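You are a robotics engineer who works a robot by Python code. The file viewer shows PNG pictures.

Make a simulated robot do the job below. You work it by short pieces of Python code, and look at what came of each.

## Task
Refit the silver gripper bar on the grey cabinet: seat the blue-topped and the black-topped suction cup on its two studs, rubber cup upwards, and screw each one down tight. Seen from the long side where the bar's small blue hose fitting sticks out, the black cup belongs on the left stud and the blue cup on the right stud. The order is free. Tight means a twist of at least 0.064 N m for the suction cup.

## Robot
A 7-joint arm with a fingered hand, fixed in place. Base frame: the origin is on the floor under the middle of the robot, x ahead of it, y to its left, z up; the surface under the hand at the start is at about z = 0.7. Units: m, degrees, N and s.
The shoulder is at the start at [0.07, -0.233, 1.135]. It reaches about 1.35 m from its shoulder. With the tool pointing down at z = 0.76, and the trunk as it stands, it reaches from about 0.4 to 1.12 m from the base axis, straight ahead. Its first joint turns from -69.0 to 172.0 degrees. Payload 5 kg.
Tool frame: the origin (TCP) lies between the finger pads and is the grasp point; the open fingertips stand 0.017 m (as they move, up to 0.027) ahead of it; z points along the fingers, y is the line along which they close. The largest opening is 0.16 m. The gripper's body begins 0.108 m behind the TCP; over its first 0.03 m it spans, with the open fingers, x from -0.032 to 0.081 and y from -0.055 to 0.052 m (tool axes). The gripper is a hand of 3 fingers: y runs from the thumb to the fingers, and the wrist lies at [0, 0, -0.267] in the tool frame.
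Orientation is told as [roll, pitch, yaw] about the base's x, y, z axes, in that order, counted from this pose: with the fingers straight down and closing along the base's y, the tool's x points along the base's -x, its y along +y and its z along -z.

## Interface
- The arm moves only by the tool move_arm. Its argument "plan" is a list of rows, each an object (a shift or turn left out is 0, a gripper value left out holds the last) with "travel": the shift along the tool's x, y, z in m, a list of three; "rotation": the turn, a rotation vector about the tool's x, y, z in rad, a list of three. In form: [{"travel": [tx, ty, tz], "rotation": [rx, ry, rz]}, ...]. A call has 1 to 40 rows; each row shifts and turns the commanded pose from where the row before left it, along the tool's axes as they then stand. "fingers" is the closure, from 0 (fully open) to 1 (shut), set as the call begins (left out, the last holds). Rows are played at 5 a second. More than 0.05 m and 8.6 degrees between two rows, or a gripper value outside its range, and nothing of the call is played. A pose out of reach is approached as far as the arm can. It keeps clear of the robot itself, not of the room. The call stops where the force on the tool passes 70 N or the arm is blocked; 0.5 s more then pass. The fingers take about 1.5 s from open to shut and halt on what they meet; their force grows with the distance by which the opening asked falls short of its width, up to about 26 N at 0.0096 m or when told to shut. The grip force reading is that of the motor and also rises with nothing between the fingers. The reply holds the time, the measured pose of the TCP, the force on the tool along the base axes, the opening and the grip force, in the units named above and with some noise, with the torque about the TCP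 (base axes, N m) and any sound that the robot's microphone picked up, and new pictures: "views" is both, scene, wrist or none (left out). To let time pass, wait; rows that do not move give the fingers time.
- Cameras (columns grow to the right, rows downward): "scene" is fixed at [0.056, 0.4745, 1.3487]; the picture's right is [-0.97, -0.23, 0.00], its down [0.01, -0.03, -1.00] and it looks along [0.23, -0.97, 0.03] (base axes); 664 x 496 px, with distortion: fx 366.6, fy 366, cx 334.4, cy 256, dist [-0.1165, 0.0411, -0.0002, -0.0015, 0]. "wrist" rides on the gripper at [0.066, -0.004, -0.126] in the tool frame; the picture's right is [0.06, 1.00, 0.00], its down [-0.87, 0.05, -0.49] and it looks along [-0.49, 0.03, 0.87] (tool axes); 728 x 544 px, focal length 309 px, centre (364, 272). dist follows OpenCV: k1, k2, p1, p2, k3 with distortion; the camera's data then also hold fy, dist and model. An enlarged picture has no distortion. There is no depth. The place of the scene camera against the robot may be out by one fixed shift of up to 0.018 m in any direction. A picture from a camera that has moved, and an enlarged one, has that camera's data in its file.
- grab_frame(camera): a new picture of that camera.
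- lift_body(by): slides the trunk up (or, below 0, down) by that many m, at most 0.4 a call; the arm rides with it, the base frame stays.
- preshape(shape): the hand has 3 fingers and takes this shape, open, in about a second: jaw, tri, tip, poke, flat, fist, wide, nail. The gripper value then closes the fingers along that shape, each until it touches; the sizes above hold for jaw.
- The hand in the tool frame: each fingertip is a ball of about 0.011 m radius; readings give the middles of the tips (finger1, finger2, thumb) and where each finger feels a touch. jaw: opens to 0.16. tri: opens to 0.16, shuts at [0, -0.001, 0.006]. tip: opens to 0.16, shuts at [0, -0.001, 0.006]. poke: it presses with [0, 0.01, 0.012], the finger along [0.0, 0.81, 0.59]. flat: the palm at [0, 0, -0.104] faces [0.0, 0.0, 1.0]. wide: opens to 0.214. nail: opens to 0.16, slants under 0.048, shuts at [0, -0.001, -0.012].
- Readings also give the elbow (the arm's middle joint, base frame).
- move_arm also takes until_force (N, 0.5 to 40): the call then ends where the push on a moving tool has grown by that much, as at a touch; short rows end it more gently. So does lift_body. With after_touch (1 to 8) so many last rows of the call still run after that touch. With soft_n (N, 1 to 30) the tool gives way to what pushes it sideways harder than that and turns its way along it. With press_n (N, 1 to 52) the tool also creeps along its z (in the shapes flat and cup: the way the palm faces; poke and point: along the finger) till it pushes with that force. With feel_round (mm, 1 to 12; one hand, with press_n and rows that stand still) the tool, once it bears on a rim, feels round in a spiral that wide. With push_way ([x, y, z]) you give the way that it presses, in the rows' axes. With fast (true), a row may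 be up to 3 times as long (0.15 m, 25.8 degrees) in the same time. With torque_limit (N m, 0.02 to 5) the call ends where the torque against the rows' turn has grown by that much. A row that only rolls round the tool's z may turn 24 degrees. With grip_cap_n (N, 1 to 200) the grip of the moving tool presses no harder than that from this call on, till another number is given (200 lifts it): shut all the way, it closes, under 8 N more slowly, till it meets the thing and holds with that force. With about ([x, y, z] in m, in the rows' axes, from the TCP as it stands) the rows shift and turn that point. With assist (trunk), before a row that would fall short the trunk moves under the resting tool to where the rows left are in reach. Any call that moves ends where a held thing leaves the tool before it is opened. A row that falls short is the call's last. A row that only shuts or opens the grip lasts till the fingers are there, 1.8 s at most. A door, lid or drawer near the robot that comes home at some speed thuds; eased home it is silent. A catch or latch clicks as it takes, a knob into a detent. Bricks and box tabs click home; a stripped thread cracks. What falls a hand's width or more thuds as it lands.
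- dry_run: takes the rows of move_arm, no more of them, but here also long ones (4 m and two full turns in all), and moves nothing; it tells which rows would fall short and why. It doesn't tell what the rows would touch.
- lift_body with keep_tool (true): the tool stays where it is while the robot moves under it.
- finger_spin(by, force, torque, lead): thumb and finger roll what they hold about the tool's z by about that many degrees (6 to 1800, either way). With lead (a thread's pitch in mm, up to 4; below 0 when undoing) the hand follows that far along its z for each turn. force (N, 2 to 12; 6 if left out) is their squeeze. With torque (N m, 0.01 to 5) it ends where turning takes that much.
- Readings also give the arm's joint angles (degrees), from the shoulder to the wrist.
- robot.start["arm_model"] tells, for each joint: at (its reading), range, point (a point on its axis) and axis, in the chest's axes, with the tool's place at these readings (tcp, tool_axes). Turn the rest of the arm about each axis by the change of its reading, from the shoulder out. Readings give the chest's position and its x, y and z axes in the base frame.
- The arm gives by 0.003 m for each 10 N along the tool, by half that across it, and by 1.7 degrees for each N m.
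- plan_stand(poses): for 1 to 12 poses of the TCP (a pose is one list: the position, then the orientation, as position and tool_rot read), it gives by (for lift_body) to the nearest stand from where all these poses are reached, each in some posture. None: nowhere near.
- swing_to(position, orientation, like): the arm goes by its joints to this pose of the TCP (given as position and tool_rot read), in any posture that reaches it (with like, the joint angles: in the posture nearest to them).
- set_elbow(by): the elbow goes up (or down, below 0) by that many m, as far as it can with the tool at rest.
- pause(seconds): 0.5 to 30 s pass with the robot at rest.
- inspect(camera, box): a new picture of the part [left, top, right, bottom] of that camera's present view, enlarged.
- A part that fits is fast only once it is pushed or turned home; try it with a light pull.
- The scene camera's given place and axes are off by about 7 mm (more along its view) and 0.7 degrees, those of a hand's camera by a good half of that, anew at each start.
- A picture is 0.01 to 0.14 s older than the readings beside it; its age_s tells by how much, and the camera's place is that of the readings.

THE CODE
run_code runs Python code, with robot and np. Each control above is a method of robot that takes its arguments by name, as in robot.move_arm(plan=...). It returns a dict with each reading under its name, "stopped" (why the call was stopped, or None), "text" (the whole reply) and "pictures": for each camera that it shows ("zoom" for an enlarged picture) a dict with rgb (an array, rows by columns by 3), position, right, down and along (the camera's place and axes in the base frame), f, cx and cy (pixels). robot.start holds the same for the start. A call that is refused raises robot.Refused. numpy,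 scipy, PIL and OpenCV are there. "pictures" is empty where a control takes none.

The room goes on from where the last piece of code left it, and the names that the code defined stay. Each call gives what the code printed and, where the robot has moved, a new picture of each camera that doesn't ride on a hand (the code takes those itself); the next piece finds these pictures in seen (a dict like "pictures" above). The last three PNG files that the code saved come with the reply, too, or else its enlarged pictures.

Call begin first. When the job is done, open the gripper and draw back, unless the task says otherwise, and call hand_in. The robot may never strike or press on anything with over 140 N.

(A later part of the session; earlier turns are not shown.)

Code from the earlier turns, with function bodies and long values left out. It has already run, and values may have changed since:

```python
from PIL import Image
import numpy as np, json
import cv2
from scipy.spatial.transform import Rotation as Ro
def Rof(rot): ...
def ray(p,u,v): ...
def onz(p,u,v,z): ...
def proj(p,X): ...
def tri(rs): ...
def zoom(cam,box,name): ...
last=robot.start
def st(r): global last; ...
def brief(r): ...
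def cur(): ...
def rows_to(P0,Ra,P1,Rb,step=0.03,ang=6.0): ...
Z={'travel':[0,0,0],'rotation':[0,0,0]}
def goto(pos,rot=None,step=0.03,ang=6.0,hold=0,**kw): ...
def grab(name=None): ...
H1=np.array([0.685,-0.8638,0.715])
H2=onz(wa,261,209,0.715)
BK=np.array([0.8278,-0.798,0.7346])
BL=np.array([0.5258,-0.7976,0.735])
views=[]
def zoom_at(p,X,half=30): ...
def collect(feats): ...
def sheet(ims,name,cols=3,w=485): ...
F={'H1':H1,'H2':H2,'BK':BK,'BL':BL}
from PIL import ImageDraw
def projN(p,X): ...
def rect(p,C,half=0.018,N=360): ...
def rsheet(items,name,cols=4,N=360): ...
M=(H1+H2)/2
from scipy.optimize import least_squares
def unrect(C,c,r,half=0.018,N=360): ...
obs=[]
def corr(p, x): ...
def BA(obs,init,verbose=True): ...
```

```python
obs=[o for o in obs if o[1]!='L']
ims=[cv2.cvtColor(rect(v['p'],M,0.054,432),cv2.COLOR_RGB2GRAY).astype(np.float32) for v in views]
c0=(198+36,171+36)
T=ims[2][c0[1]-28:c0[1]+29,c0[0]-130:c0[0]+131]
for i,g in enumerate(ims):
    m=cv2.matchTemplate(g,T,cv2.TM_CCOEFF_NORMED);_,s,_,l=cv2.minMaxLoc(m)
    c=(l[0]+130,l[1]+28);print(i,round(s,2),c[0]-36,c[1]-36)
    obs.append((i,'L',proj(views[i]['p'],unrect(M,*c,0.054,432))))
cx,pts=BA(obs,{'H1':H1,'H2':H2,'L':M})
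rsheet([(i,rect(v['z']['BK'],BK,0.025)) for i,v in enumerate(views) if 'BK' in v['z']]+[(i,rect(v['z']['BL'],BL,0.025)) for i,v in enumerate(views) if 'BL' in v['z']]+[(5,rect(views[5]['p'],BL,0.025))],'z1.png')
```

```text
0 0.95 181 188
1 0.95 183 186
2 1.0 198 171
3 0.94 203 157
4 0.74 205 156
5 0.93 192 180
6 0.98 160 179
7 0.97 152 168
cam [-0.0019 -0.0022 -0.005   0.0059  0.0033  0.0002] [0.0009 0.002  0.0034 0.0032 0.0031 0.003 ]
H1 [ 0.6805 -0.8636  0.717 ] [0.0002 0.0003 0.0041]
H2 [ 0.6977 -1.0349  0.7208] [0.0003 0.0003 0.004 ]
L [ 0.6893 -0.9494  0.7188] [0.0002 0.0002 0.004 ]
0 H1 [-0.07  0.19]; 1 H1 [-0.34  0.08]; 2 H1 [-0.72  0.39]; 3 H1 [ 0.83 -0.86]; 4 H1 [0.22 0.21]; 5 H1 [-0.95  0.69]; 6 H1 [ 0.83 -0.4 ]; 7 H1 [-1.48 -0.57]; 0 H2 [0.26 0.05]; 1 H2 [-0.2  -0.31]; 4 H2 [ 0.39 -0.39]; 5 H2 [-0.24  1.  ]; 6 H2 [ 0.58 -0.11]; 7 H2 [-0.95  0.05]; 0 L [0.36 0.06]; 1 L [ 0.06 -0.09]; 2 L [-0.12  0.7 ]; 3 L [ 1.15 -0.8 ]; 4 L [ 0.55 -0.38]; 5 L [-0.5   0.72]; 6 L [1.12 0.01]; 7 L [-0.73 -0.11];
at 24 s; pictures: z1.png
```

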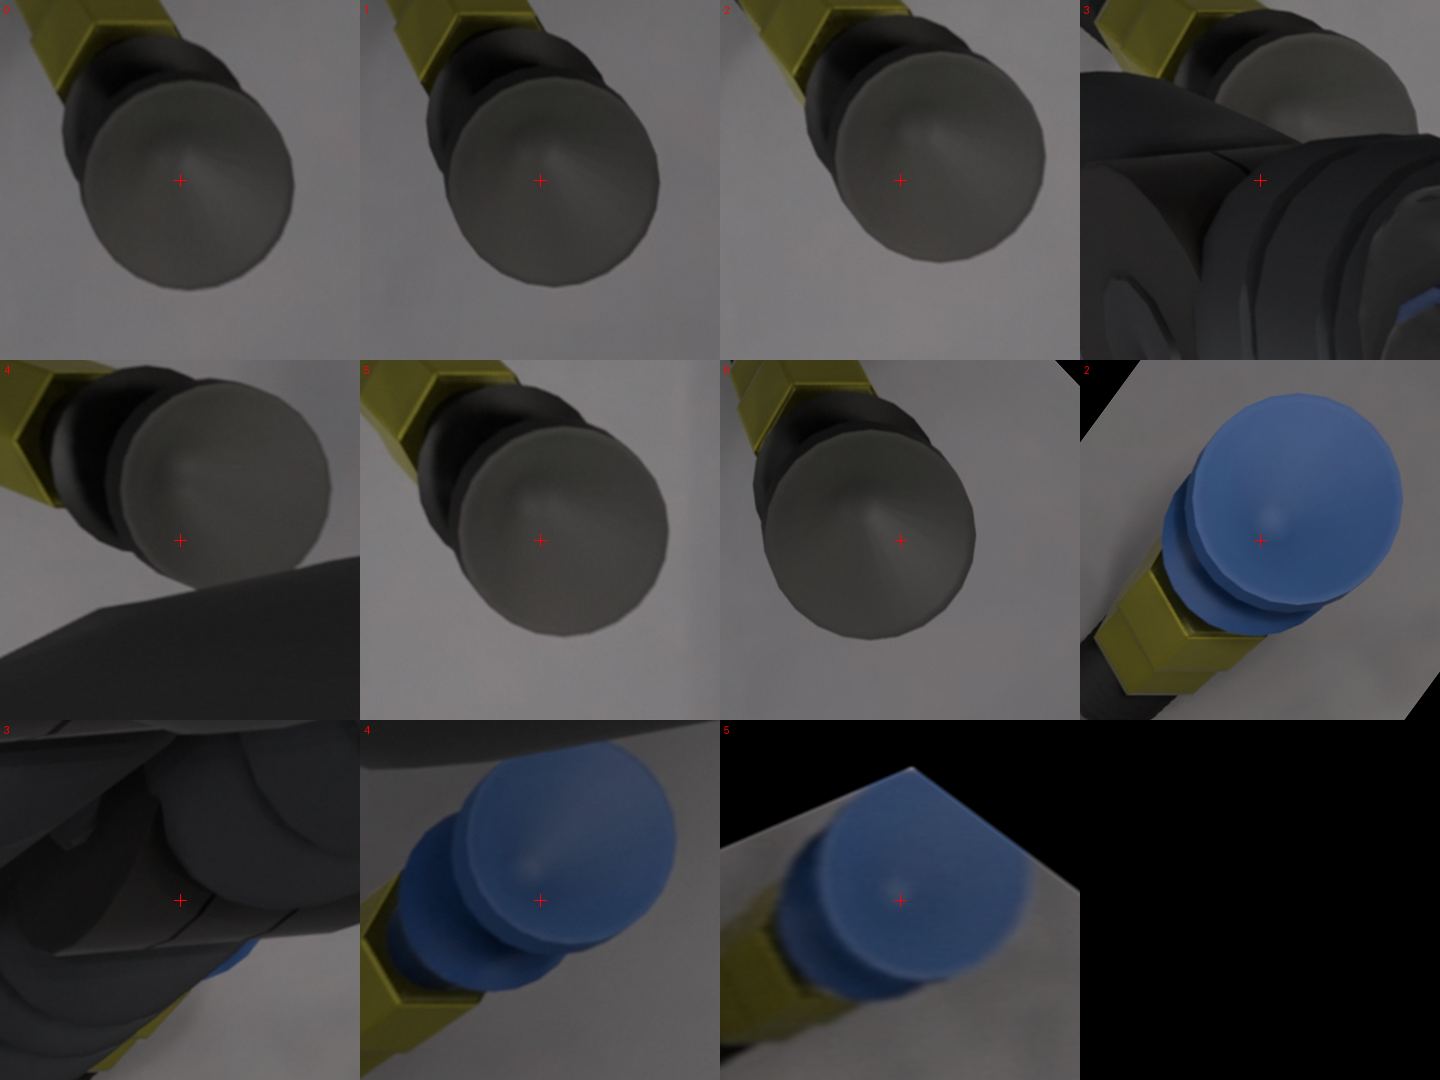

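```python
for i,(c,r) in {0:(189,185),1:(194,182),2:(220,157),3:(232,137),4:(226,128),5:(204,171),6:(150,175)}.items():
    obs.append((i,'BK',proj(views[i]['p'],unrect(BK,c,r,0.025))))
for i,(c,r) in {2:(217,139),4:(211,119),5:(205,152)}.items():
    obs.append((i,'BL',proj(views[i]['p'],unrect(BL,c,r,0.025))))
def BA2(obs,init):
    names=list(init);nv=len(views);o=6+3*len(names)
    def res(x):
        out=[]
        cams=[corr(corr(views[i]['p'],x[o+6*i:o+6*i+6]),x[:6]) for i in range(nv)]
        for i,n,uv in obs:
            X=x[6+3*names.index(n):9+3*names.index(n)]
            out+=list((proj(cams[i],X)-uv)/0.25)
        out+=list(x[:3]/0.003)+list(x[3:6]/0.005)
        for i in range(nv):
            out+=list(x[o+6*i:o+6*i+3]/0.0005)+list(x[o+6*i+3:o+6*i+6]/0.002)
        return np.array(out)
    s=least_squares(res,np.concatenate([np.zeros(6)]+[init[n] for n in names]+[np.zeros(6*nv)]),x_scale=0.001)
    C=np.linalg.inv(s.jac.T@s.jac);sd=np.sqrt(np.diag(C))
    print('cam',s.x[:6].round(4),sd[:6].round(4),'cost',s.cost)
    pts={}
    for k,n in enumerate(names):
        pts[n]=s.x[6+3*k:9+3*k];print(n,pts[n].round(4),sd[6+3*k:9+3*k].round(4))
    print(s.x[o:].reshape(-1,6).round(4))
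    return s.x[:6],pts
cx,pts=BA2(obs,{'H1':H1,'H2':H2,'L':M,'BK':BK,'BL':BL})
sb=zoom('scene',[272,421,305,446],'z1.png')
sk=zoom('scene',[200,411,233,436],'z2.png')
for i in range(5):
    r=st(robot.pause(seconds=0.5));print(r['position'],r['tool_rot'],r['joint angles'])
```

```text
cam [-0.0012 -0.0051 -0.003  -0.0014  0.001  -0.0013] [0.0006 0.0016 0.0026 0.0021 0.0025 0.0036] cost 12.698678054627033
H1 [ 0.6805 -0.8639  0.716 ] [0.0004 0.0005 0.0033]
H2 [ 0.6979 -1.0345  0.7194] [0.0005 0.0006 0.0033]
L [ 0.6893 -0.9494  0.7176] [0.0003 0.0003 0.0033]
BK [ 0.8215 -0.7983  0.7365] [0.001  0.0009 0.0033]
BL [ 0.5175 -0.7973  0.7343] [0.0014 0.0014 0.0036]
[[ 0.0001 -0.0001  0.0002  0.0003  0.0004  0.0006]
 [-0.0001  0.0001 -0.0001 -0.0005 -0.001   0.0008]
 [-0.0003  0.0002  0.0001 -0.0004 -0.0006  0.0001]
 [ 0.0003 -0.0004  0.0001  0.0016  0.0017  0.0009]
 [ 0.0002 -0.0001 -0.0002 -0.0002  0.      0.0004]
 [-0.0001  0.0002  0.0002 -0.0019 -0.0007 -0.0009]
 [ 0.0004 -0.0001 -0.0001  0.0004  0.0015 -0.0003]
 [-0.0005 -0.     -0.0003  0.0005 -0.0012 -0.0019]]
[0.6905, -0.9307, 0.8515] [0.1, -0.4, -95.3] [-47.1, 120.0, 17.7, 60.6, -69.6, 32.7, 89.0]
[0.6905, -0.9307, 0.8515] [0.1, -0.4, -95.3] [-47.1, 120.0, 17.7, 60.6, -69.6, 32.7, 89.0]
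[0.6905, -0.9307, 0.8515] [0.1, -0.4, -95.3] [-47.1, 120.0, 17.7, 60.6, -69.6, 32.7, 89.0]
[0.6905, -0.9307, 0.8515] [0.1, -0.4, -95.3] [-47.1, 120.0, 17.7, 60.6, -69.6, 32.7, 89.0]
[0.6905, -0.9307, 0.8515] [0.1, -0.4, -95.3] [-47.1, 120.0, 17.7, 60.6, -69.6, 32.7, 89.0]
at 27 s; pictures: scene, z1.png, z2.png
```

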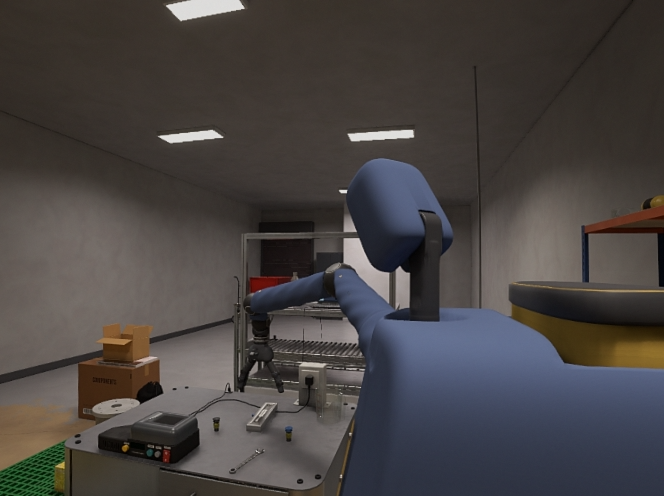

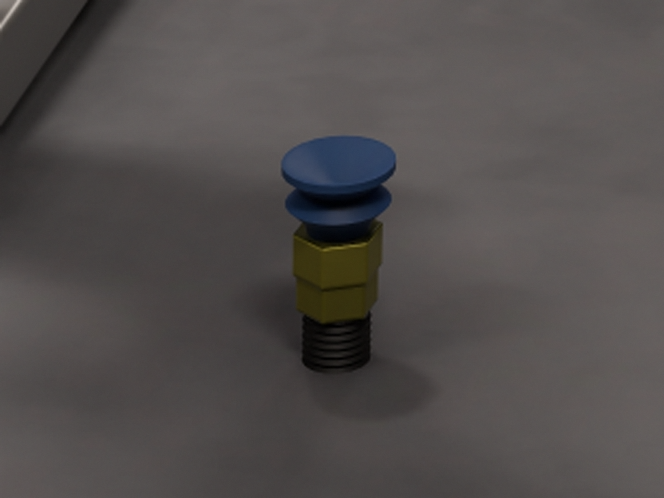

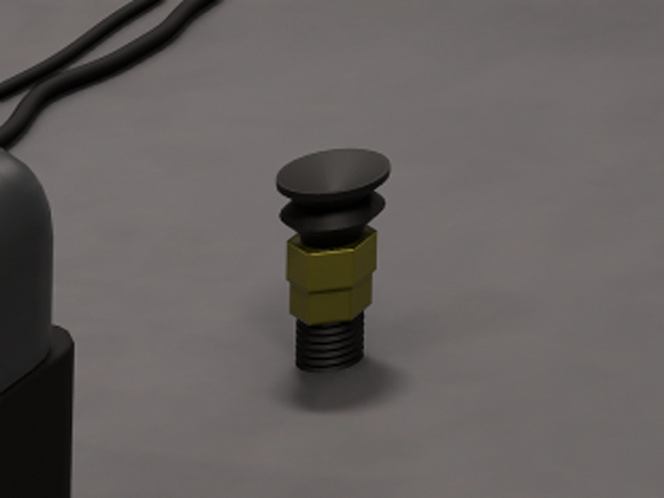

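```python
H1,H2,BK,BL=[pts[k].copy() for k in ['H1','H2','BK','BL']]
goto([0.76,-0.87,0.88],[0,0,0],ang=8)
goto([BK[0],BK[1],0.84],[0,0,90],ang=8)
r=st(robot.preshape(shape='tip'));print(r['text'])
r=st(robot.move_arm(plan=[Z]*3,fingers=0.65));print(r['text'])
p=grab('w.png')
s=zoom('scene',[170,340,280,440],'z1.png')
```

```text
stopped=None time_s=29.5 position=[0.7581, -0.8686, 0.88] tool_rot=[0.2, 0.1, 0.4] wrist_force=[0.4, 0.6, -0.2] moment=[-0.02, 0.02, 0.0] gripper_width=0.16 grasp_force=0.0
stopped=None time_s=32.8 position=[0.8233, -0.799, 0.8416] tool_rot=[0.1, -0.1, 89.6] wrist_force=[-0.2, -0.1, 0.4] moment=[0.02, -0.01, -0.01] gripper_width=0.16 grasp_force=0.0
time_s: 33.7
position: [0.8231, -0.7992, 0.8414]
tool_rot: [0.1, -0.1, 89.6]
wrist_force: [-0.5, 0.2, -0.4]
moment: [-0.01, 0.01, -0.01]
gripper_width: 0.16
grasp_force: 0.0
shape: tip
fingertips: [[0.015, 0.0904, 0.006], [-0.0153, 0.0904, 0.0059], [0.0002, -0.0916, 0.0057]]
joint angles: [-51.2, 143.5, -8.4, 67.5, -24.0, 51.0, -53.4]
elbow: [0.4416, -0.5698, 1.3856]
trunk travel left (down, up): [-0.525, 0.415]
chest position: [0.0056, -0.0061, 1.1361]
chest axes: [[1.0, 0.0, -0.0046], [0.0, 1.0, 0.0057], [0.0046, -0.0057, 1.0]]
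time_s: 36.5
position: [0.8231, -0.7992, 0.8414]
tool_rot: [0.1, -0.1, 89.6]
wrist_force: [0.6, 0.4, -0.6]
mean force: [-0.06, -0.12, 0.01]
moment: [0.0, 0.0, 0.03]
gripper_width: 0.0568
grasp_force: 0.0
shape: tip
fingertips: [[0.015, 0.0379, 0.0062], [-0.0157, 0.0387, 0.0062], [-0.0002, -0.0399, 0.0044]]
joint angles: [-51.2, 143.5, -8.4, 67.5, -24.0, 51.0, -53.4]
elbow: [0.4416, -0.5698, 1.3856]
joints allow a turn about the tool's z of: [260.0, -130.0]
trunk travel left (down, up): [-0.525, 0.415]
chest position: [0.0056, -0.0061, 1.1361]
chest axes: [[1.0, 0.0, -0.0046], [0.0, 1.0, 0.0057], [0.0046, -0.0057, 1.0]]
at 37 s; pictures: scene, w.png, z1.png
```

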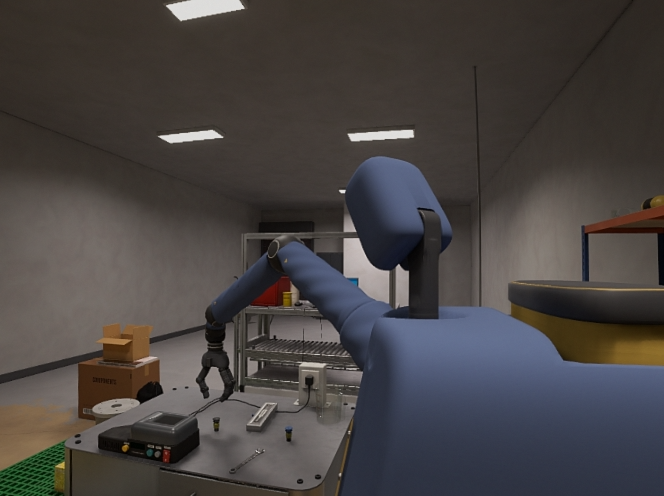

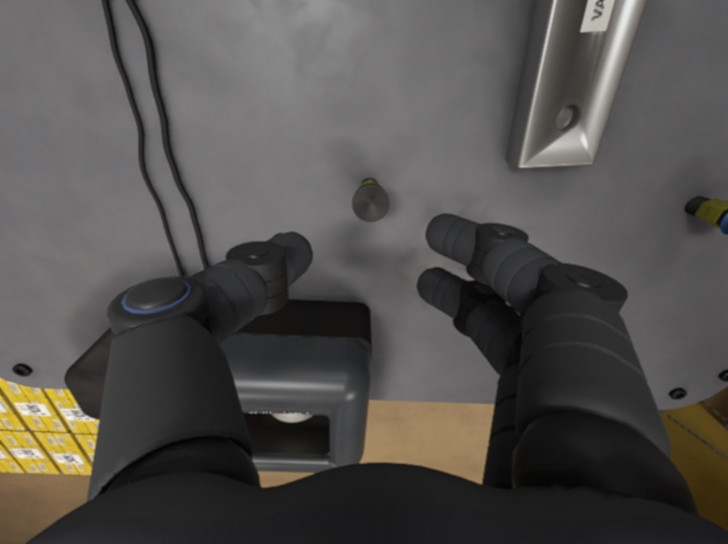

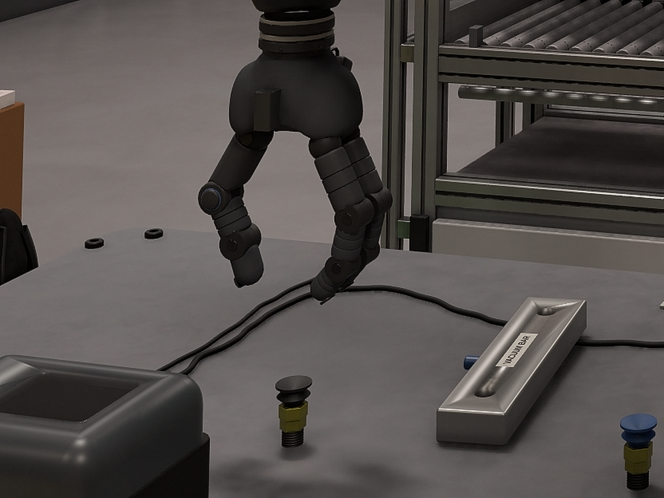

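```python
ims=[]
def tips(r): print(r['shape'],r['gripper_width'],r['grasp_force'],r['fingertips'],[l for l in r['text'].split('\n') if 'touch' in l or 'sound' in l])
for f in [0.8,0.875,0.97]:
    r=st(robot.move_arm(plan=[Z]*3,fingers=f));tips(r)
    if f==0.875:
        ims.append(grab()['rgb']);ims.append(zoom('scene',[185,355,255,408],'t.png')['rgb'])
r=st(robot.preshape(shape='nail'));tips(r)
for f in [0.7,0.8,0.875]:
    r=st(robot.move_arm(plan=[Z]*3,fingers=f));tips(r)
ims.append(grab()['rgb']);ims.append(zoom('scene',[185,355,255,408],'t.png')['rgb'])
r=st(robot.preshape(shape='tri'));tips(r)
for f in [0.7,0.875]:
    r=st(robot.move_arm(plan=[Z]*3,fingers=f));tips(r)
import os;os.remove('t.png')
sheet(ims,'z1.png',2,728)
```

```text
tip 0.0315 0.0 [[0.0153, 0.0259, 0.0068], [-0.0149, 0.0258, 0.0065], [-0.0006, -0.0271, 0.0053]] []
tip 0.0193 0.1 [[0.0146, 0.0193, 0.0059], [-0.0153, 0.0195, 0.0053], [-0.0002, -0.022, 0.0058]] []
tip 0.0054 0.2 [[0.0146, 0.0135, 0.006], [-0.0149, 0.0134, 0.006], [0.0003, -0.0141, 0.0055]] []
nail 0.1601 0.0 [[0.0155, 0.0877, 0.0062], [-0.015, 0.0875, 0.0067], [-0.0009, -0.0891, 0.0072]] []
nail 0.0487 0.2 [[0.0146, 0.0351, -0.0116], [-0.0146, 0.0354, -0.0125], [-0.0005, -0.036, -0.0123]] []
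nail 0.0316 0.1 [[0.0154, 0.0256, -0.0122], [-0.0148, 0.026, -0.0117], [0.0003, -0.0274, -0.013]] []
nail 0.0189 0.0 [[0.014, 0.0203, -0.0122], [-0.0143, 0.0204, -0.0113], [0.0001, -0.0218, -0.0128]] []
tri 0.158 0.1 [[0.015, 0.0881, 0.007], [-0.0153, 0.0888, 0.0072], [0.0006, -0.0894, 0.0053]] []
tri 0.0471 0.1 [[0.0146, 0.0342, 0.0059], [-0.015, 0.0346, 0.0058], [0.0, -0.0348, 0.0049]] []
tri 0.018 0.1 [[0.0158, 0.0201, 0.0069], [-0.015, 0.02, 0.0067], [-0.0001, -0.0203, 0.0051]] []
at 53 s; pictures: scene, z1.png
```

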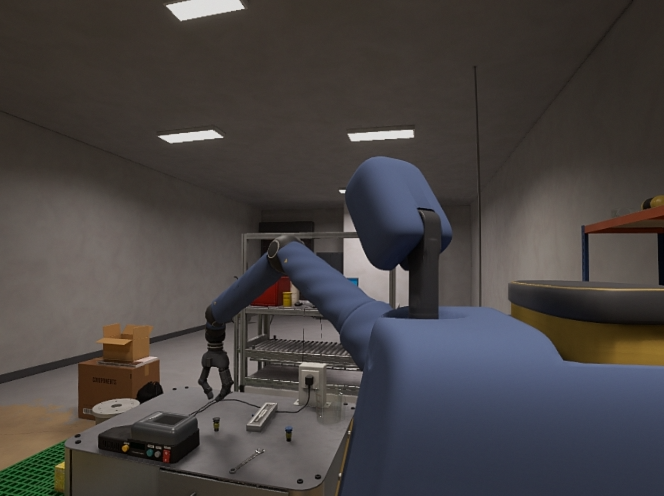

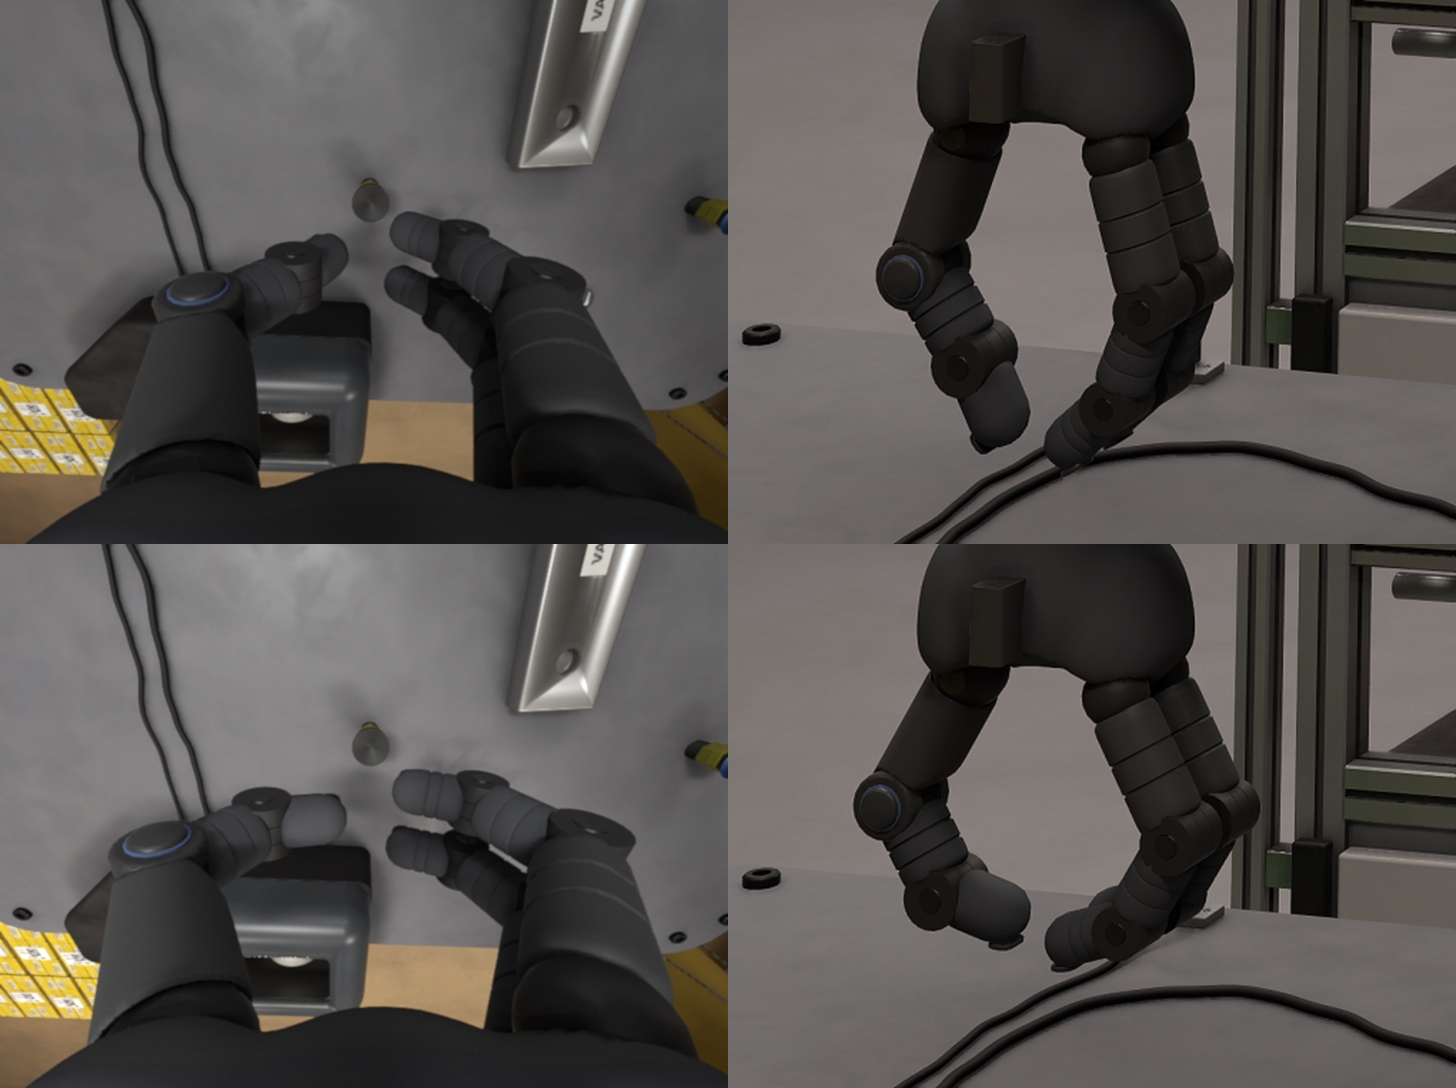

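```python
r=st(robot.preshape(shape='tip'))
r=st(robot.move_arm(plan=[Z]*3,fingers=0.75));tips(r)
T=np.mean([st(robot.pause(seconds=0.5))['fingertips'] for i in range(4)],0);print(T)
P,R=cur()
p=grab();collect({'BK':BK,'H1':H1})
z=zoom('wrist',[280,165,470,307],'t.png')
im=Image.fromarray(z['rgb']);D=ImageDraw.Draw(im)
for q,col in [(z,(255,0,0)),(corr(z,cx),(0,255,0))]:
    for t in T:
        X=P+R@t;u,v=proj(q,X);rad=q['f']*0.011/((X-q['position'])@q['along'])
        D.ellipse([u-rad,v-rad,u+rad,v+rad],outline=col)
    u,v=proj(q,BK);rad=q['f']*0.0145/((BK-q['position'])@q['along']);D.ellipse([u-rad,v-rad,u+rad,v+rad],outline=col)
im.resize((1456,1088),Image.LANCZOS).save('z1.png');os.remove('t.png')
print(R.T@(p['position']-P),R.T@p['along'],R.T@p['right'])
```

```text
tip 0.0395 0.0 [[0.0147, 0.0299, 0.0059], [-0.0155, 0.0302, 0.0064], [0.0, -0.0318, 0.0059]] []
[[ 0.0147  0.0299  0.0059]
 [-0.0155  0.0302  0.0064]
 [ 0.     -0.0318  0.0059]]
[ 0.06574417 -0.00493913 -0.12692375] [-0.49039272  0.02711471  0.87100587] [0.06127234 0.99809228 0.00333507]
at 59 s; pictures: scene, z1.png
```

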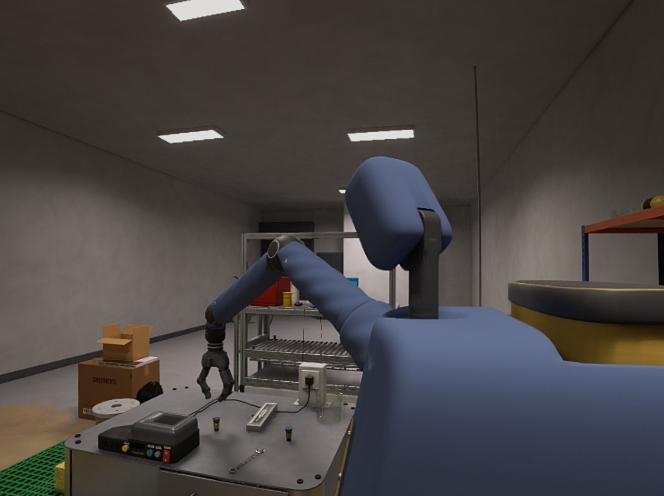

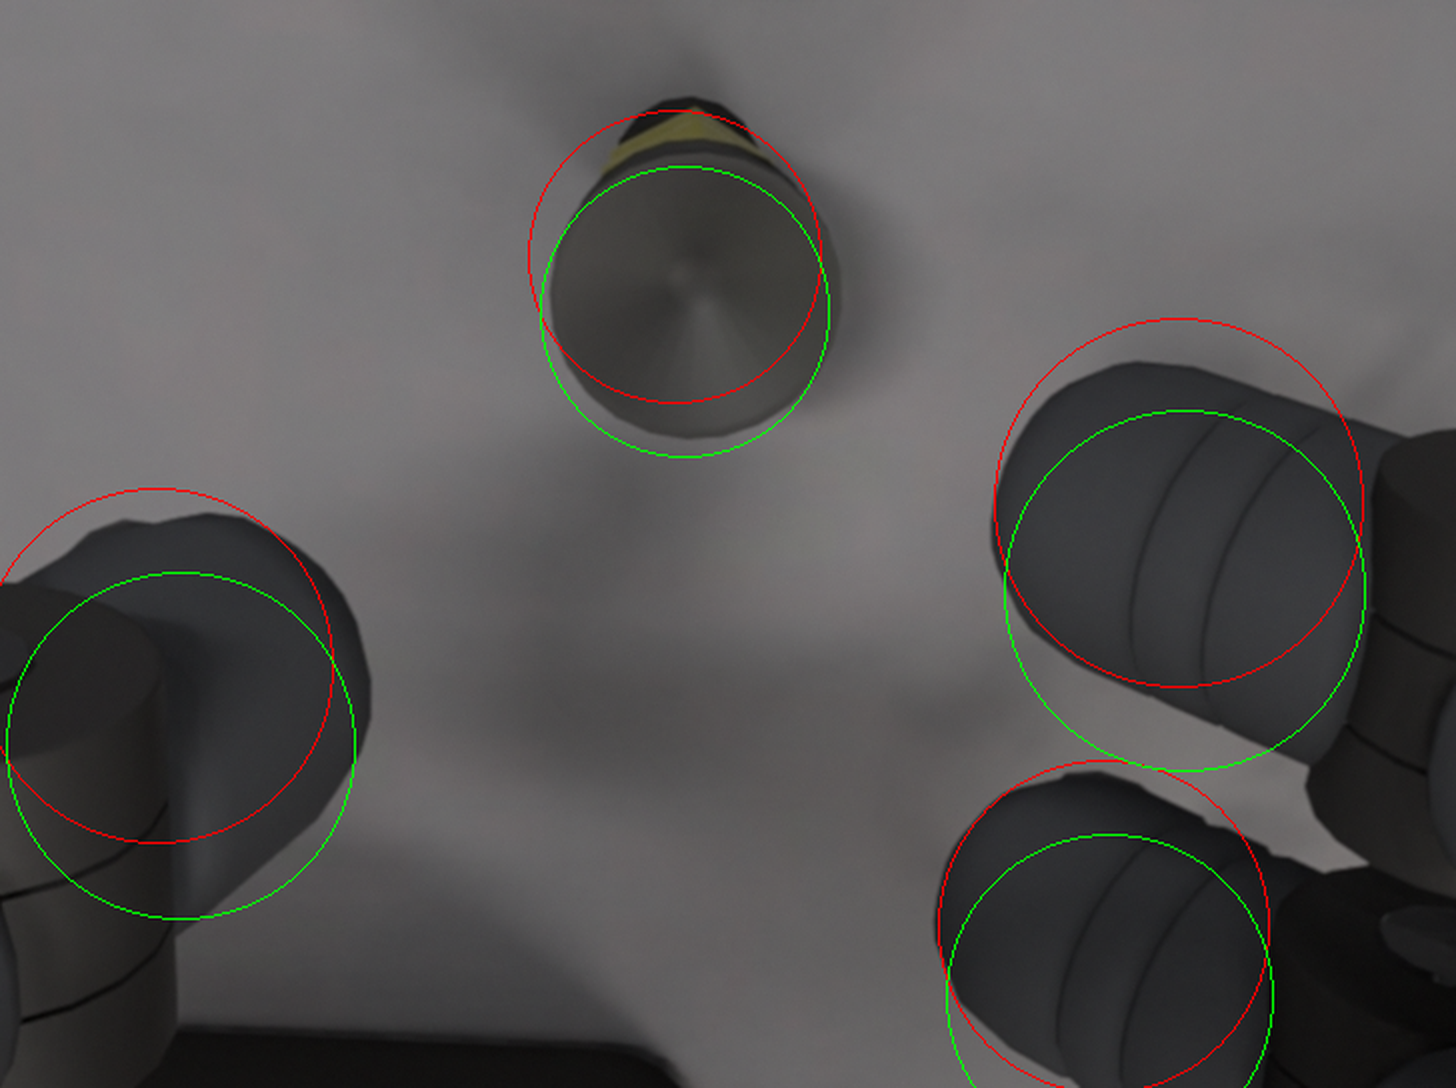

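```python
def z2full(zp,p,u,v):
    o,d=ray(zp,u,v);return proj(p,o+d*0.2)
iv=len(views)-1
obs.append((iv,'BK',z2full(z,views[iv]['p'],696/2,295/2)))
fobs=[(P+R@T[0],z2full(z,p,1169/2,530/2)),(P+R@T[1],z2full(z,p,1100/2,940/2)),(P+R@T[2],z2full(z,p,180/2,690/2))]
pf=p
def BA3(obs,init,extra=None):
    names=list(init);nv=len(views);o=6+3*len(names)
    def res(x):
        out=[]
        cams=[corr(corr(views[i]['p'],x[o+6*i:o+6*i+6]),x[:6]) for i in range(nv)]
        PT={n:x[6+3*k:9+3*k] for k,n in enumerate(names)}
        for i,n,uv in obs:
            out+=list((proj(cams[i],PT[n])-uv)/0.25)
        for X,uv in fobs: out+=list((proj(corr(pf,x[:6]),X)-uv)/1.5)
        out+=list(x[:3]/0.003)+list(x[3:6]/0.006)
        for i in range(nv):
            out+=list(x[o+6*i:o+6*i+3]/0.0005)+list(x[o+6*i+3:o+6*i+6]/0.002)
        if extra: out+=extra(PT)
        return np.array(out)
    s=least_squares(res,np.concatenate([np.zeros(6)]+[init[n] for n in names]+[np.zeros(6*nv)]),x_scale=0.001)
    C=np.linalg.inv(s.jac.T@s.jac);sd=np.sqrt(np.diag(C))
    print('cam',s.x[:6].round(4),sd[:6].round(4),'cost',s.cost)
    pts={}
    for k,n in enumerate(names):
        pts[n]=s.x[6+3*k:9+3*k];print(n,pts[n].round(4),sd[6+3*k:9+3*k].round(4))
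    return s.x[:6],pts
cx3,pts3=BA3(obs,pts)
goto([0.78,-0.89,0.83],[0,0,90])
goto([0.78,-0.89,0.725],[0,0,90],hold=2)
r=st(robot.move_arm(plan=[{'travel':[0,0,0.002]}]*20,until_force=2));print(r['text'])
r=st(robot.pause(seconds=0.6));print(r['text'])
s=zoom('scene',[195,380,275,440],'z1.png')
```

```text
cam [-0.001  -0.0015 -0.0073 -0.0004  0.0001 -0.0003] [0.0005 0.0005 0.001  0.0021 0.0022 0.0029] cost 17.594034977766768
H1 [ 0.6808 -0.8643  0.7235] [0.0003 0.0003 0.0012]
H2 [ 0.6978 -1.0337  0.7268] [0.0005 0.0005 0.0012]
L [ 0.6894 -0.9491  0.7251] [0.0003 0.0003 0.0012]
BK [ 0.8207 -0.7995  0.7438] [0.0006 0.0006 0.0012]
BL [ 0.5189 -0.7977  0.7413] [0.0012 0.0013 0.002 ]
stopped=None time_s=61.4 position=[0.781, -0.8899, 0.8291] tool_rot=[-0.4, 0.2, 90.2] wrist_force=[0.2, -0.6, -0.8] moment=[0.0, 0.02, 0.0] gripper_width=0.0397 grasp_force=0.1
stopped=None time_s=62.9 position=[0.7794, -0.89, 0.7255] tool_rot=[0.0, 0.0, 90.0] wrist_force=[-0.5, 0.6, 0.4] moment=[0.02, -0.01, -0.01] gripper_width=0.0397 grasp_force=0.0
time_s: 64.4
position: [0.7782, -0.8908, 0.7192]
tool_rot: [0.0, 0.0, 90.0]
wrist_force: [1.1, 0.3, 1.3]
moment: [0.01, 0.0, 0.03]
gripper_width: 0.0397
grasp_force: 0.0
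shape: tip
fingertips: [[0.0147, 0.0299, 0.0059], [-0.0155, 0.0302, 0.0064], [0.0, -0.0318, 0.0059]]
touch: [[0.0142, 0.0298, 0.0196], [-0.0162, 0.0288, 0.0186], [-0.0032, -0.0366, 0.0188]]
joint angles: [-62.0, 136.6, -8.0, 60.1, -17.4, 48.4, -56.0]
elbow: [0.4422, -0.6225, 1.2936]
joints allow a turn about the tool's z of: [250.0, -140.0]
trunk travel left (down, up): [-0.527, 0.413]
chest position: [0.0054, -0.0066, 1.1361]
chest axes: [[1.0, 0.0001, -0.0044], [0.0, 1.0, 0.0061], [0.0044, -0.0061, 1.0]]
stopped in row 5: the force on the tool changed by as much as was asked; the commanded pose now lies on the row's line, as far along as the tool got
time_s: 65.0
position: [0.7781, -0.8908, 0.7192]
tool_rot: [0.0, 0.0, 90.0]
wrist_force: [-0.2, 0.5, 2.1]
mean force: [0.58, 0.27, 1.57]
moment: [0.03, 0.0, -0.01]
gripper_width: 0.0402
grasp_force: 0.0
shape: tip
fingertips: [[0.0153, 0.0311, 0.0055], [-0.0149, 0.0311, 0.006], [0.0, -0.0318, 0.0059]]
touch: [[0.0126, 0.0296, 0.0185], [-0.0174, 0.0295, 0.0189], [-0.0033, -0.0358, 0.0188]]
joint angles: [-62.0, 136.6, -8.0, 60.1, -17.4, 48.4, -56.1]
elbow: [0.4422, -0.6225, 1.2936]
trunk travel left (down, up): [-0.527, 0.413]
chest position: [0.0054, -0.0066, 1.1361]
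chest axes: [[1.0, 0.0, -0.0044], [0.0, 1.0, 0.0061], [0.0044, -0.0061, 1.0]]
at 65 s; pictures: scene, z1.png
```

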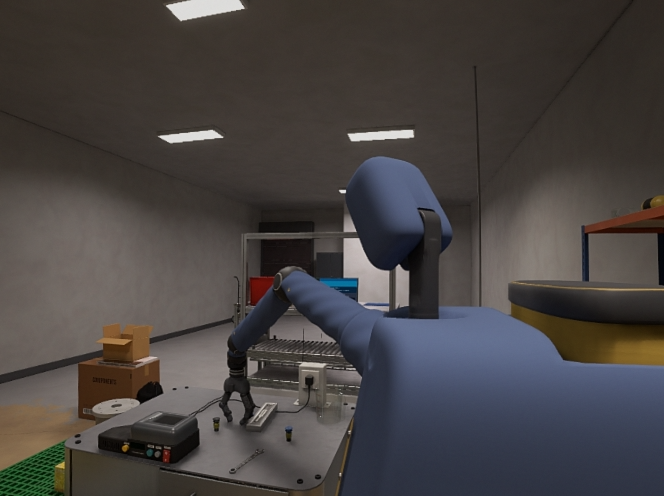

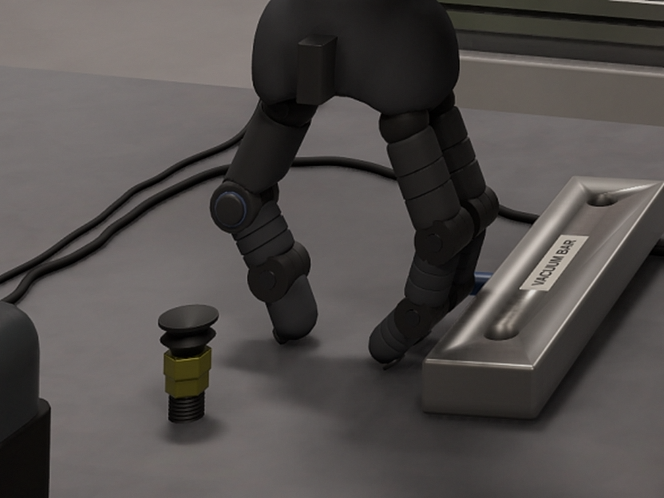

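```python
def touchinfo(r):
    P,R=np.array(r['position']),Rof(r['tool_rot'])
    print([ (P+R@np.array(t)).round(4).tolist() for t in r.get('touch',[]) if t is not None and len(t)==3], r.get('mean force'))
touchinfo(r)
goto([0.78,-0.89,0.78],[0,0,90])
st(robot.move_arm(plan=[Z]*2,fingers=0.93))
for xy in [(0.684,-0.895),(0.695,-1.003)]:
    goto([*xy,0.78],[0,0,90])
    goto([*xy,0.76],[0,0,90],hold=1)
    r=st(robot.move_arm(plan=[{'travel':[0,0,0.0015]}]*16,until_force=2));brief(r)
    r=st(robot.pause(seconds=0.6));brief(r);print(r.get('touch'));touchinfo(r)
    goto([*xy,0.78],[0,0,90])
```

```text
[[0.7485, -0.9034, 0.7007], [0.7486, -0.8734, 0.7003], [0.8139, -0.8875, 0.7004]] [0.58, 0.27, 1.57]
stopped=None time_s=66.1 position=[0.7812, -0.8895, 0.7784] tool_rot=[0.0, 0.0, 90.0] wrist_force=[-0.5, 0.3, 0.8] moment=[0.0, -0.01, 0.01] gripper_width=0.0405 grasp_force=0.1
stopped=None time_s=68.7 position=[0.6825, -0.8954, 0.7821] tool_rot=[-0.4, 0.0, 89.9] wrist_force=[-0.1, 0.4, -1.0] moment=[0.02, -0.02, -0.01] gripper_width=0.011 grasp_force=0.0
stopped=None time_s=69.6 position=[0.6844, -0.895, 0.7611] tool_rot=[0.4, 0.1, 89.9] wrist_force=[0.4, -0.5, 0.1] moment=[0.01, 0.03, 0.03] gripper_width=0.011 grasp_force=0.0
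stopped=stopped in row 9: the force on the tool changed by as much as was asked; the commanded pose now lies on the row's line, as far along as the tool got time_s=71.8 position=[0.6854, -0.8952, 0.7493] tool_rot=[0.4, 0.0, 89.9] wrist_force=[-0.7, 0.4, 0.4] moment=[-0.01, -0.03, 0.02] gripper_width=0.0111 grasp_force=0.0
stopped=None time_s=72.4 position=[0.6848, -0.8952, 0.7494] tool_rot=[0.4, 0.1, 89.9] wrist_force=[-0.5, 1.0, 0.8] moment=[0.0, 0.01, 0.02] gripper_width=0.011 grasp_force=0.0
[None, None, [0.0075, -0.0201, 0.0193]]
[[0.7048, -0.9028, 0.73]] [-0.17, -0.02, 0.76]
stopped=None time_s=73.9 position=[0.6847, -0.894, 0.7793] tool_rot=[-0.1, 0.0, 90.1] wrist_force=[-0.2, 0.3, 0.1] moment=[0.01, -0.03, 0.02] gripper_width=0.011 grasp_force=0.0
stopped=None time_s=75.2 position=[0.6955, -1.0035, 0.7801] tool_rot=[0.1, -0.3, 90.0] wrist_force=[0.2, 0.5, -0.9] moment=[0.01, 0.03, -0.03] gripper_width=0.011 grasp_force=0.0
stopped=None time_s=76.2 position=[0.6937, -1.0026, 0.7597] tool_rot=[0.0, 0.0, 90.0] wrist_force=[-0.2, 0.7, -0.2] moment=[-0.01, -0.01, 0.03] gripper_width=0.011 grasp_force=0.0
stopped=stopped in row 9: the force on the tool changed by as much as was asked; the commanded pose now lies on the row's line, as far along as the tool got time_s=78.5 position=[0.6932, -1.0028, 0.7506] tool_rot=[0.0, 0.0, 90.0] wrist_force=[1.0, 0.4, 1.5] moment=[-0.04, -0.04, -0.01] gripper_width=0.0114 grasp_force=0.0
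stopped=None time_s=79.1 position=[0.6933, -1.0028, 0.7506] tool_rot=[0.0, 0.0, 90.0] wrist_force=[0.6, -0.2, 2.1] moment=[-0.02, -0.09, 0.04] gripper_width=0.0114 grasp_force=0.2
[None, None, [0.0068, -0.0194, 0.0193]]
[[0.7127, -1.0096, 0.7313]] [0.38, 0.22, 1.35]
stopped=None time_s=80.0 position=[0.697, -1.0035, 0.7795] tool_rot=[0.1, 0.0, 90.0] wrist_force=[0.1, 0.0, -0.8] moment=[0.0, 0.01, 0.01] gripper_width=0.0115 grasp_force=0.0
at 80 s; pictures: scene
```

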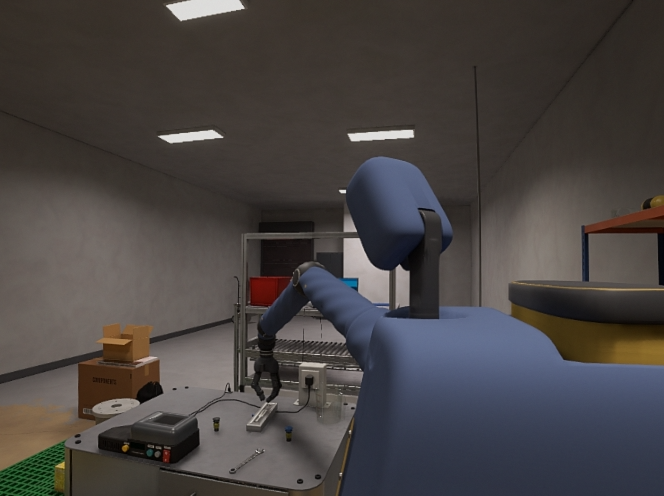

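```python
def corr(p,x):
    A=np.stack([p['right'],p['down'],p['along']],1)
    U,_,Vt=np.linalg.svd(A);A=U@Vt
    B=A@Ro.from_rotvec(x[3:6]).as_matrix()
    q=dict(p);q['position']=np.array(p['position'])+A@x[:3];q['right'],q['down'],q['along']=B.T
    if len(x)>6: q['f']=p['f']*(1+x[6])
    return q
def BA4(obs,init,extra=None,fs=0.01):
    names=list(init);nv=len(views);o=7+3*len(names)
    def res(x):
        out=[]
        cams=[corr(corr(views[i]['p'],x[o+6*i:o+6*i+6]),x[:7]) for i in range(nv)]
        PT={n:x[7+3*k:10+3*k] for k,n in enumerate(names)}
        for i,n,uv in obs:
            out+=list((proj(cams[i],PT[n])-uv)/0.25)
        for X,uv in fobs: out+=list((proj(corr(pf,x[:7]),X)-uv)/1.5)
        out+=list(x[:3]/0.005)+list(x[3:6]/0.006)+[x[6]/fs]
        for i in range(nv):
            out+=list(x[o+6*i:o+6*i+3]/0.0005)+list(x[o+6*i+3:o+6*i+6]/0.002)
        if extra: out+=extra(PT)
        return np.array(out)
    s=least_squares(res,np.concatenate([np.zeros(7)]+[init[n] for n in names]+[np.zeros(6*nv)]),x_scale=0.001)
    C=np.linalg.inv(s.jac.T@s.jac);sd=np.sqrt(np.diag(C))
    print('cam',s.x[:7].round(4),sd[:7].round(4),'cost',s.cost)
    pts={}
    for k,n in enumerate(names):
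        pts[n]=s.x[7+3*k:10+3*k];print(n,pts[n].round(4),sd[7+3*k:10+3*k].round(4))
    return s.x[:7],pts
ex=lambda PT:[(PT['L'][2]-0.7306)/0.0005]
cx4,pts4=BA4(obs,pts,ex,1e-5)
cx5,pts5=BA4(obs,pts,ex,0.02)
goto([0.76,-0.89,0.81],[0,0,90])
goto([0.824,-0.7995,0.80],[0,0,90],fingers=0.72,hold=2)
goto([0.824,-0.7995,0.785],[0,0,90],hold=2)
d=collect({'BK':pts4['BK']})
z=d['z']['BK'];im=Image.fromarray(z['rgb']);im.save('z1.png')
s=zoom('scene',[190,392,250,437],'z2.png')
```

```text
cam [-0.001  -0.0004 -0.0102 -0.0022 -0.0001  0.0002  0.    ] [0.0005 0.0005 0.0009 0.0021 0.0022 0.0029 0.    ] cost 23.295976838325718
H1 [ 0.6808 -0.8647  0.7281] [0.0003 0.0003 0.0007]
H2 [ 0.6976 -1.0333  0.7313] [0.0005 0.0005 0.0006]
L [ 0.6893 -0.9491  0.7298] [0.0003 0.0003 0.0005]
BK [ 0.8202 -0.8002  0.7482] [0.0006 0.0006 0.0008]
BL [ 0.5204 -0.7992  0.7468] [0.0011 0.0012 0.0015]
cam [-0.001  -0.0006 -0.0109 -0.0026 -0.      0.0003  0.0032] [0.0005 0.0005 0.0013 0.0021 0.0022 0.0029 0.0044] cost 23.028588072835213
H1 [ 0.6808 -0.8647  0.7281] [0.0003 0.0003 0.0007]
H2 [ 0.6977 -1.0332  0.7313] [0.0005 0.0005 0.0006]
L [ 0.6893 -0.9491  0.7299] [0.0003 0.0003 0.0005]
BK [ 0.8201 -0.8003  0.7483] [0.0006 0.0006 0.0008]
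BL [ 0.5202 -0.7989  0.7465] [0.0012 0.0013 0.0016]
stopped=None time_s=81.5 position=[0.7596, -0.8884, 0.8106] tool_rot=[0.0, 0.0, 90.0] wrist_force=[-0.6, -0.7, -0.3] moment=[0.02, 0.02, 0.0] gripper_width=0.0114 grasp_force=0.0
stopped=None time_s=82.8 position=[0.8235, -0.8008, 0.8003] tool_rot=[0.1, 0.0, 89.9] wrist_force=[-0.7, -0.8, 0.3] moment=[0.01, -0.01, 0.0] gripper_width=0.0447 grasp_force=0.1
stopped=None time_s=83.8 position=[0.8229, -0.7991, 0.7844] tool_rot=[0.0, 0.0, 90.0] wrist_force=[0.1, -0.5, -0.2] moment=[0.01, -0.02, -0.02] gripper_width=0.0447 grasp_force=0.1
at 84 s; pictures: scene, z1.png, z2.png
```

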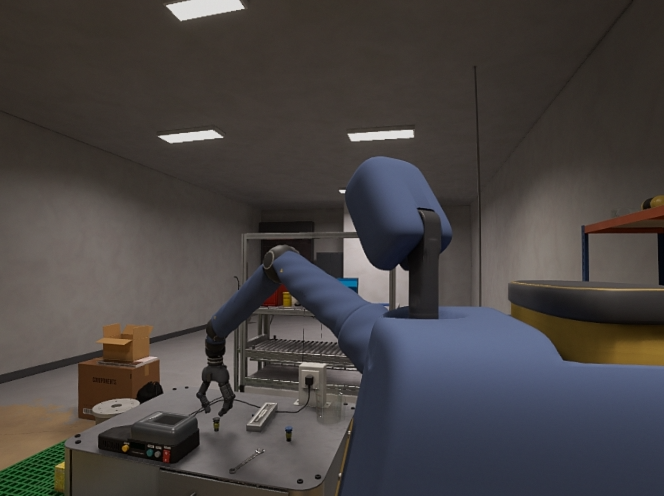

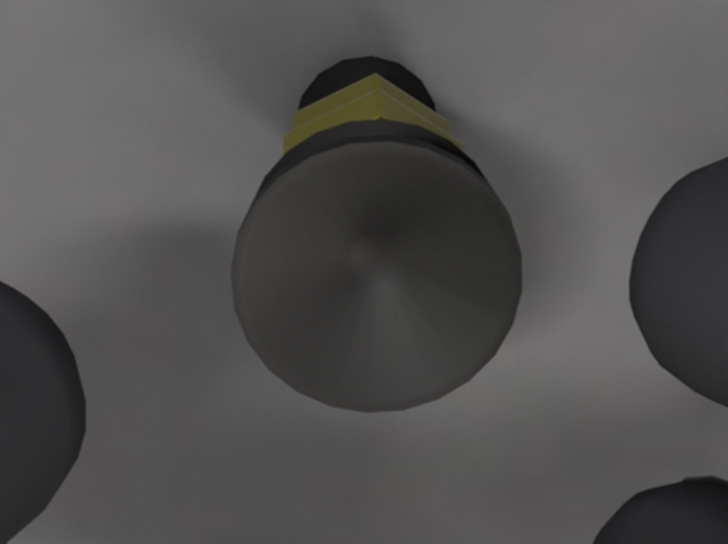

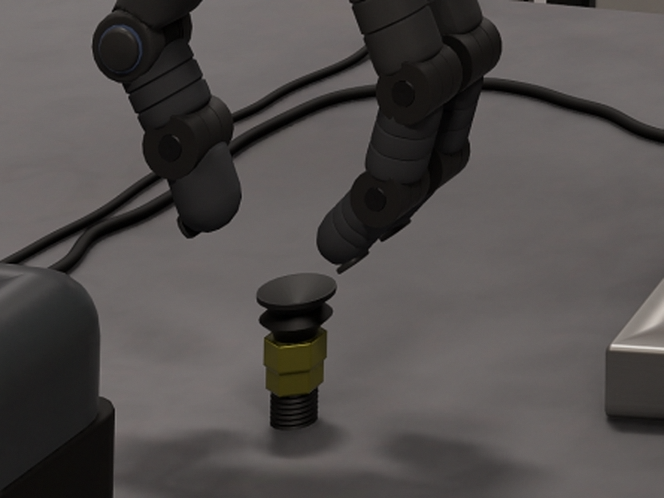

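```python
CX=cx4
iv=len(views)-1
obs.append((iv,'BK',z2full(z,views[iv]['p'],377,276)))
CX,pts=BA4(obs,pts4,ex,1e-5)
H1,H2,BK,BL=[pts[k].copy() for k in ['H1','H2','BK','BL']]
print(onz(corr(z,CX),377,276,BK[2]))
def circ(D,q,C,rad,col,n=48,ph=0,k=1):
    a=np.radians(ph)+np.arange(n+1)*2*np.pi/n
    X=np.array(C)+rad*np.stack([np.cos(a),np.sin(a),0*a],1)
    u,v=projN(q,X);D.line(list(zip(u*k,v*k)),fill=col)
def model(q,top,ph=30):
    im=Image.fromarray(q['rgb']);D=ImageDraw.Draw(im);top=np.array(top)
    for dz,rad,n in [(0,.0137,48),(.0105,.0128,48),(.018,.0108,6),(.027,.0108,6),(.035,.0098,6),(.048,.0082,48)]:
        circ(D,q,top-[0,0,dz],rad,(255,0,0),n,ph)
    return np.array(im)
ims=[model(corr(views[i]['z']['BK'],CX),BK) for i in [1,6,4,iv]]
sheet(ims,'z1.png',2,728)
```

```text
cam [-0.0009 -0.0003 -0.0097 -0.0014 -0.0009  0.0016  0.    ] [0.0005 0.0005 0.0008 0.002  0.0021 0.0026 0.    ] cost 24.85457097762926
H1 [ 0.6809 -0.8648  0.728 ] [0.0003 0.0003 0.0007]
H2 [ 0.6975 -1.0331  0.7313] [0.0005 0.0005 0.0006]
L [ 0.6893 -0.9491  0.7298] [0.0003 0.0003 0.0005]
BK [ 0.8202 -0.8007  0.7481] [0.0004 0.0005 0.0008]
BL [ 0.5208 -0.7991  0.7466] [0.0011 0.0012 0.0015]
[ 0.82009302 -0.80157919  0.74811851]
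at 84 s; pictures: z1.png
```

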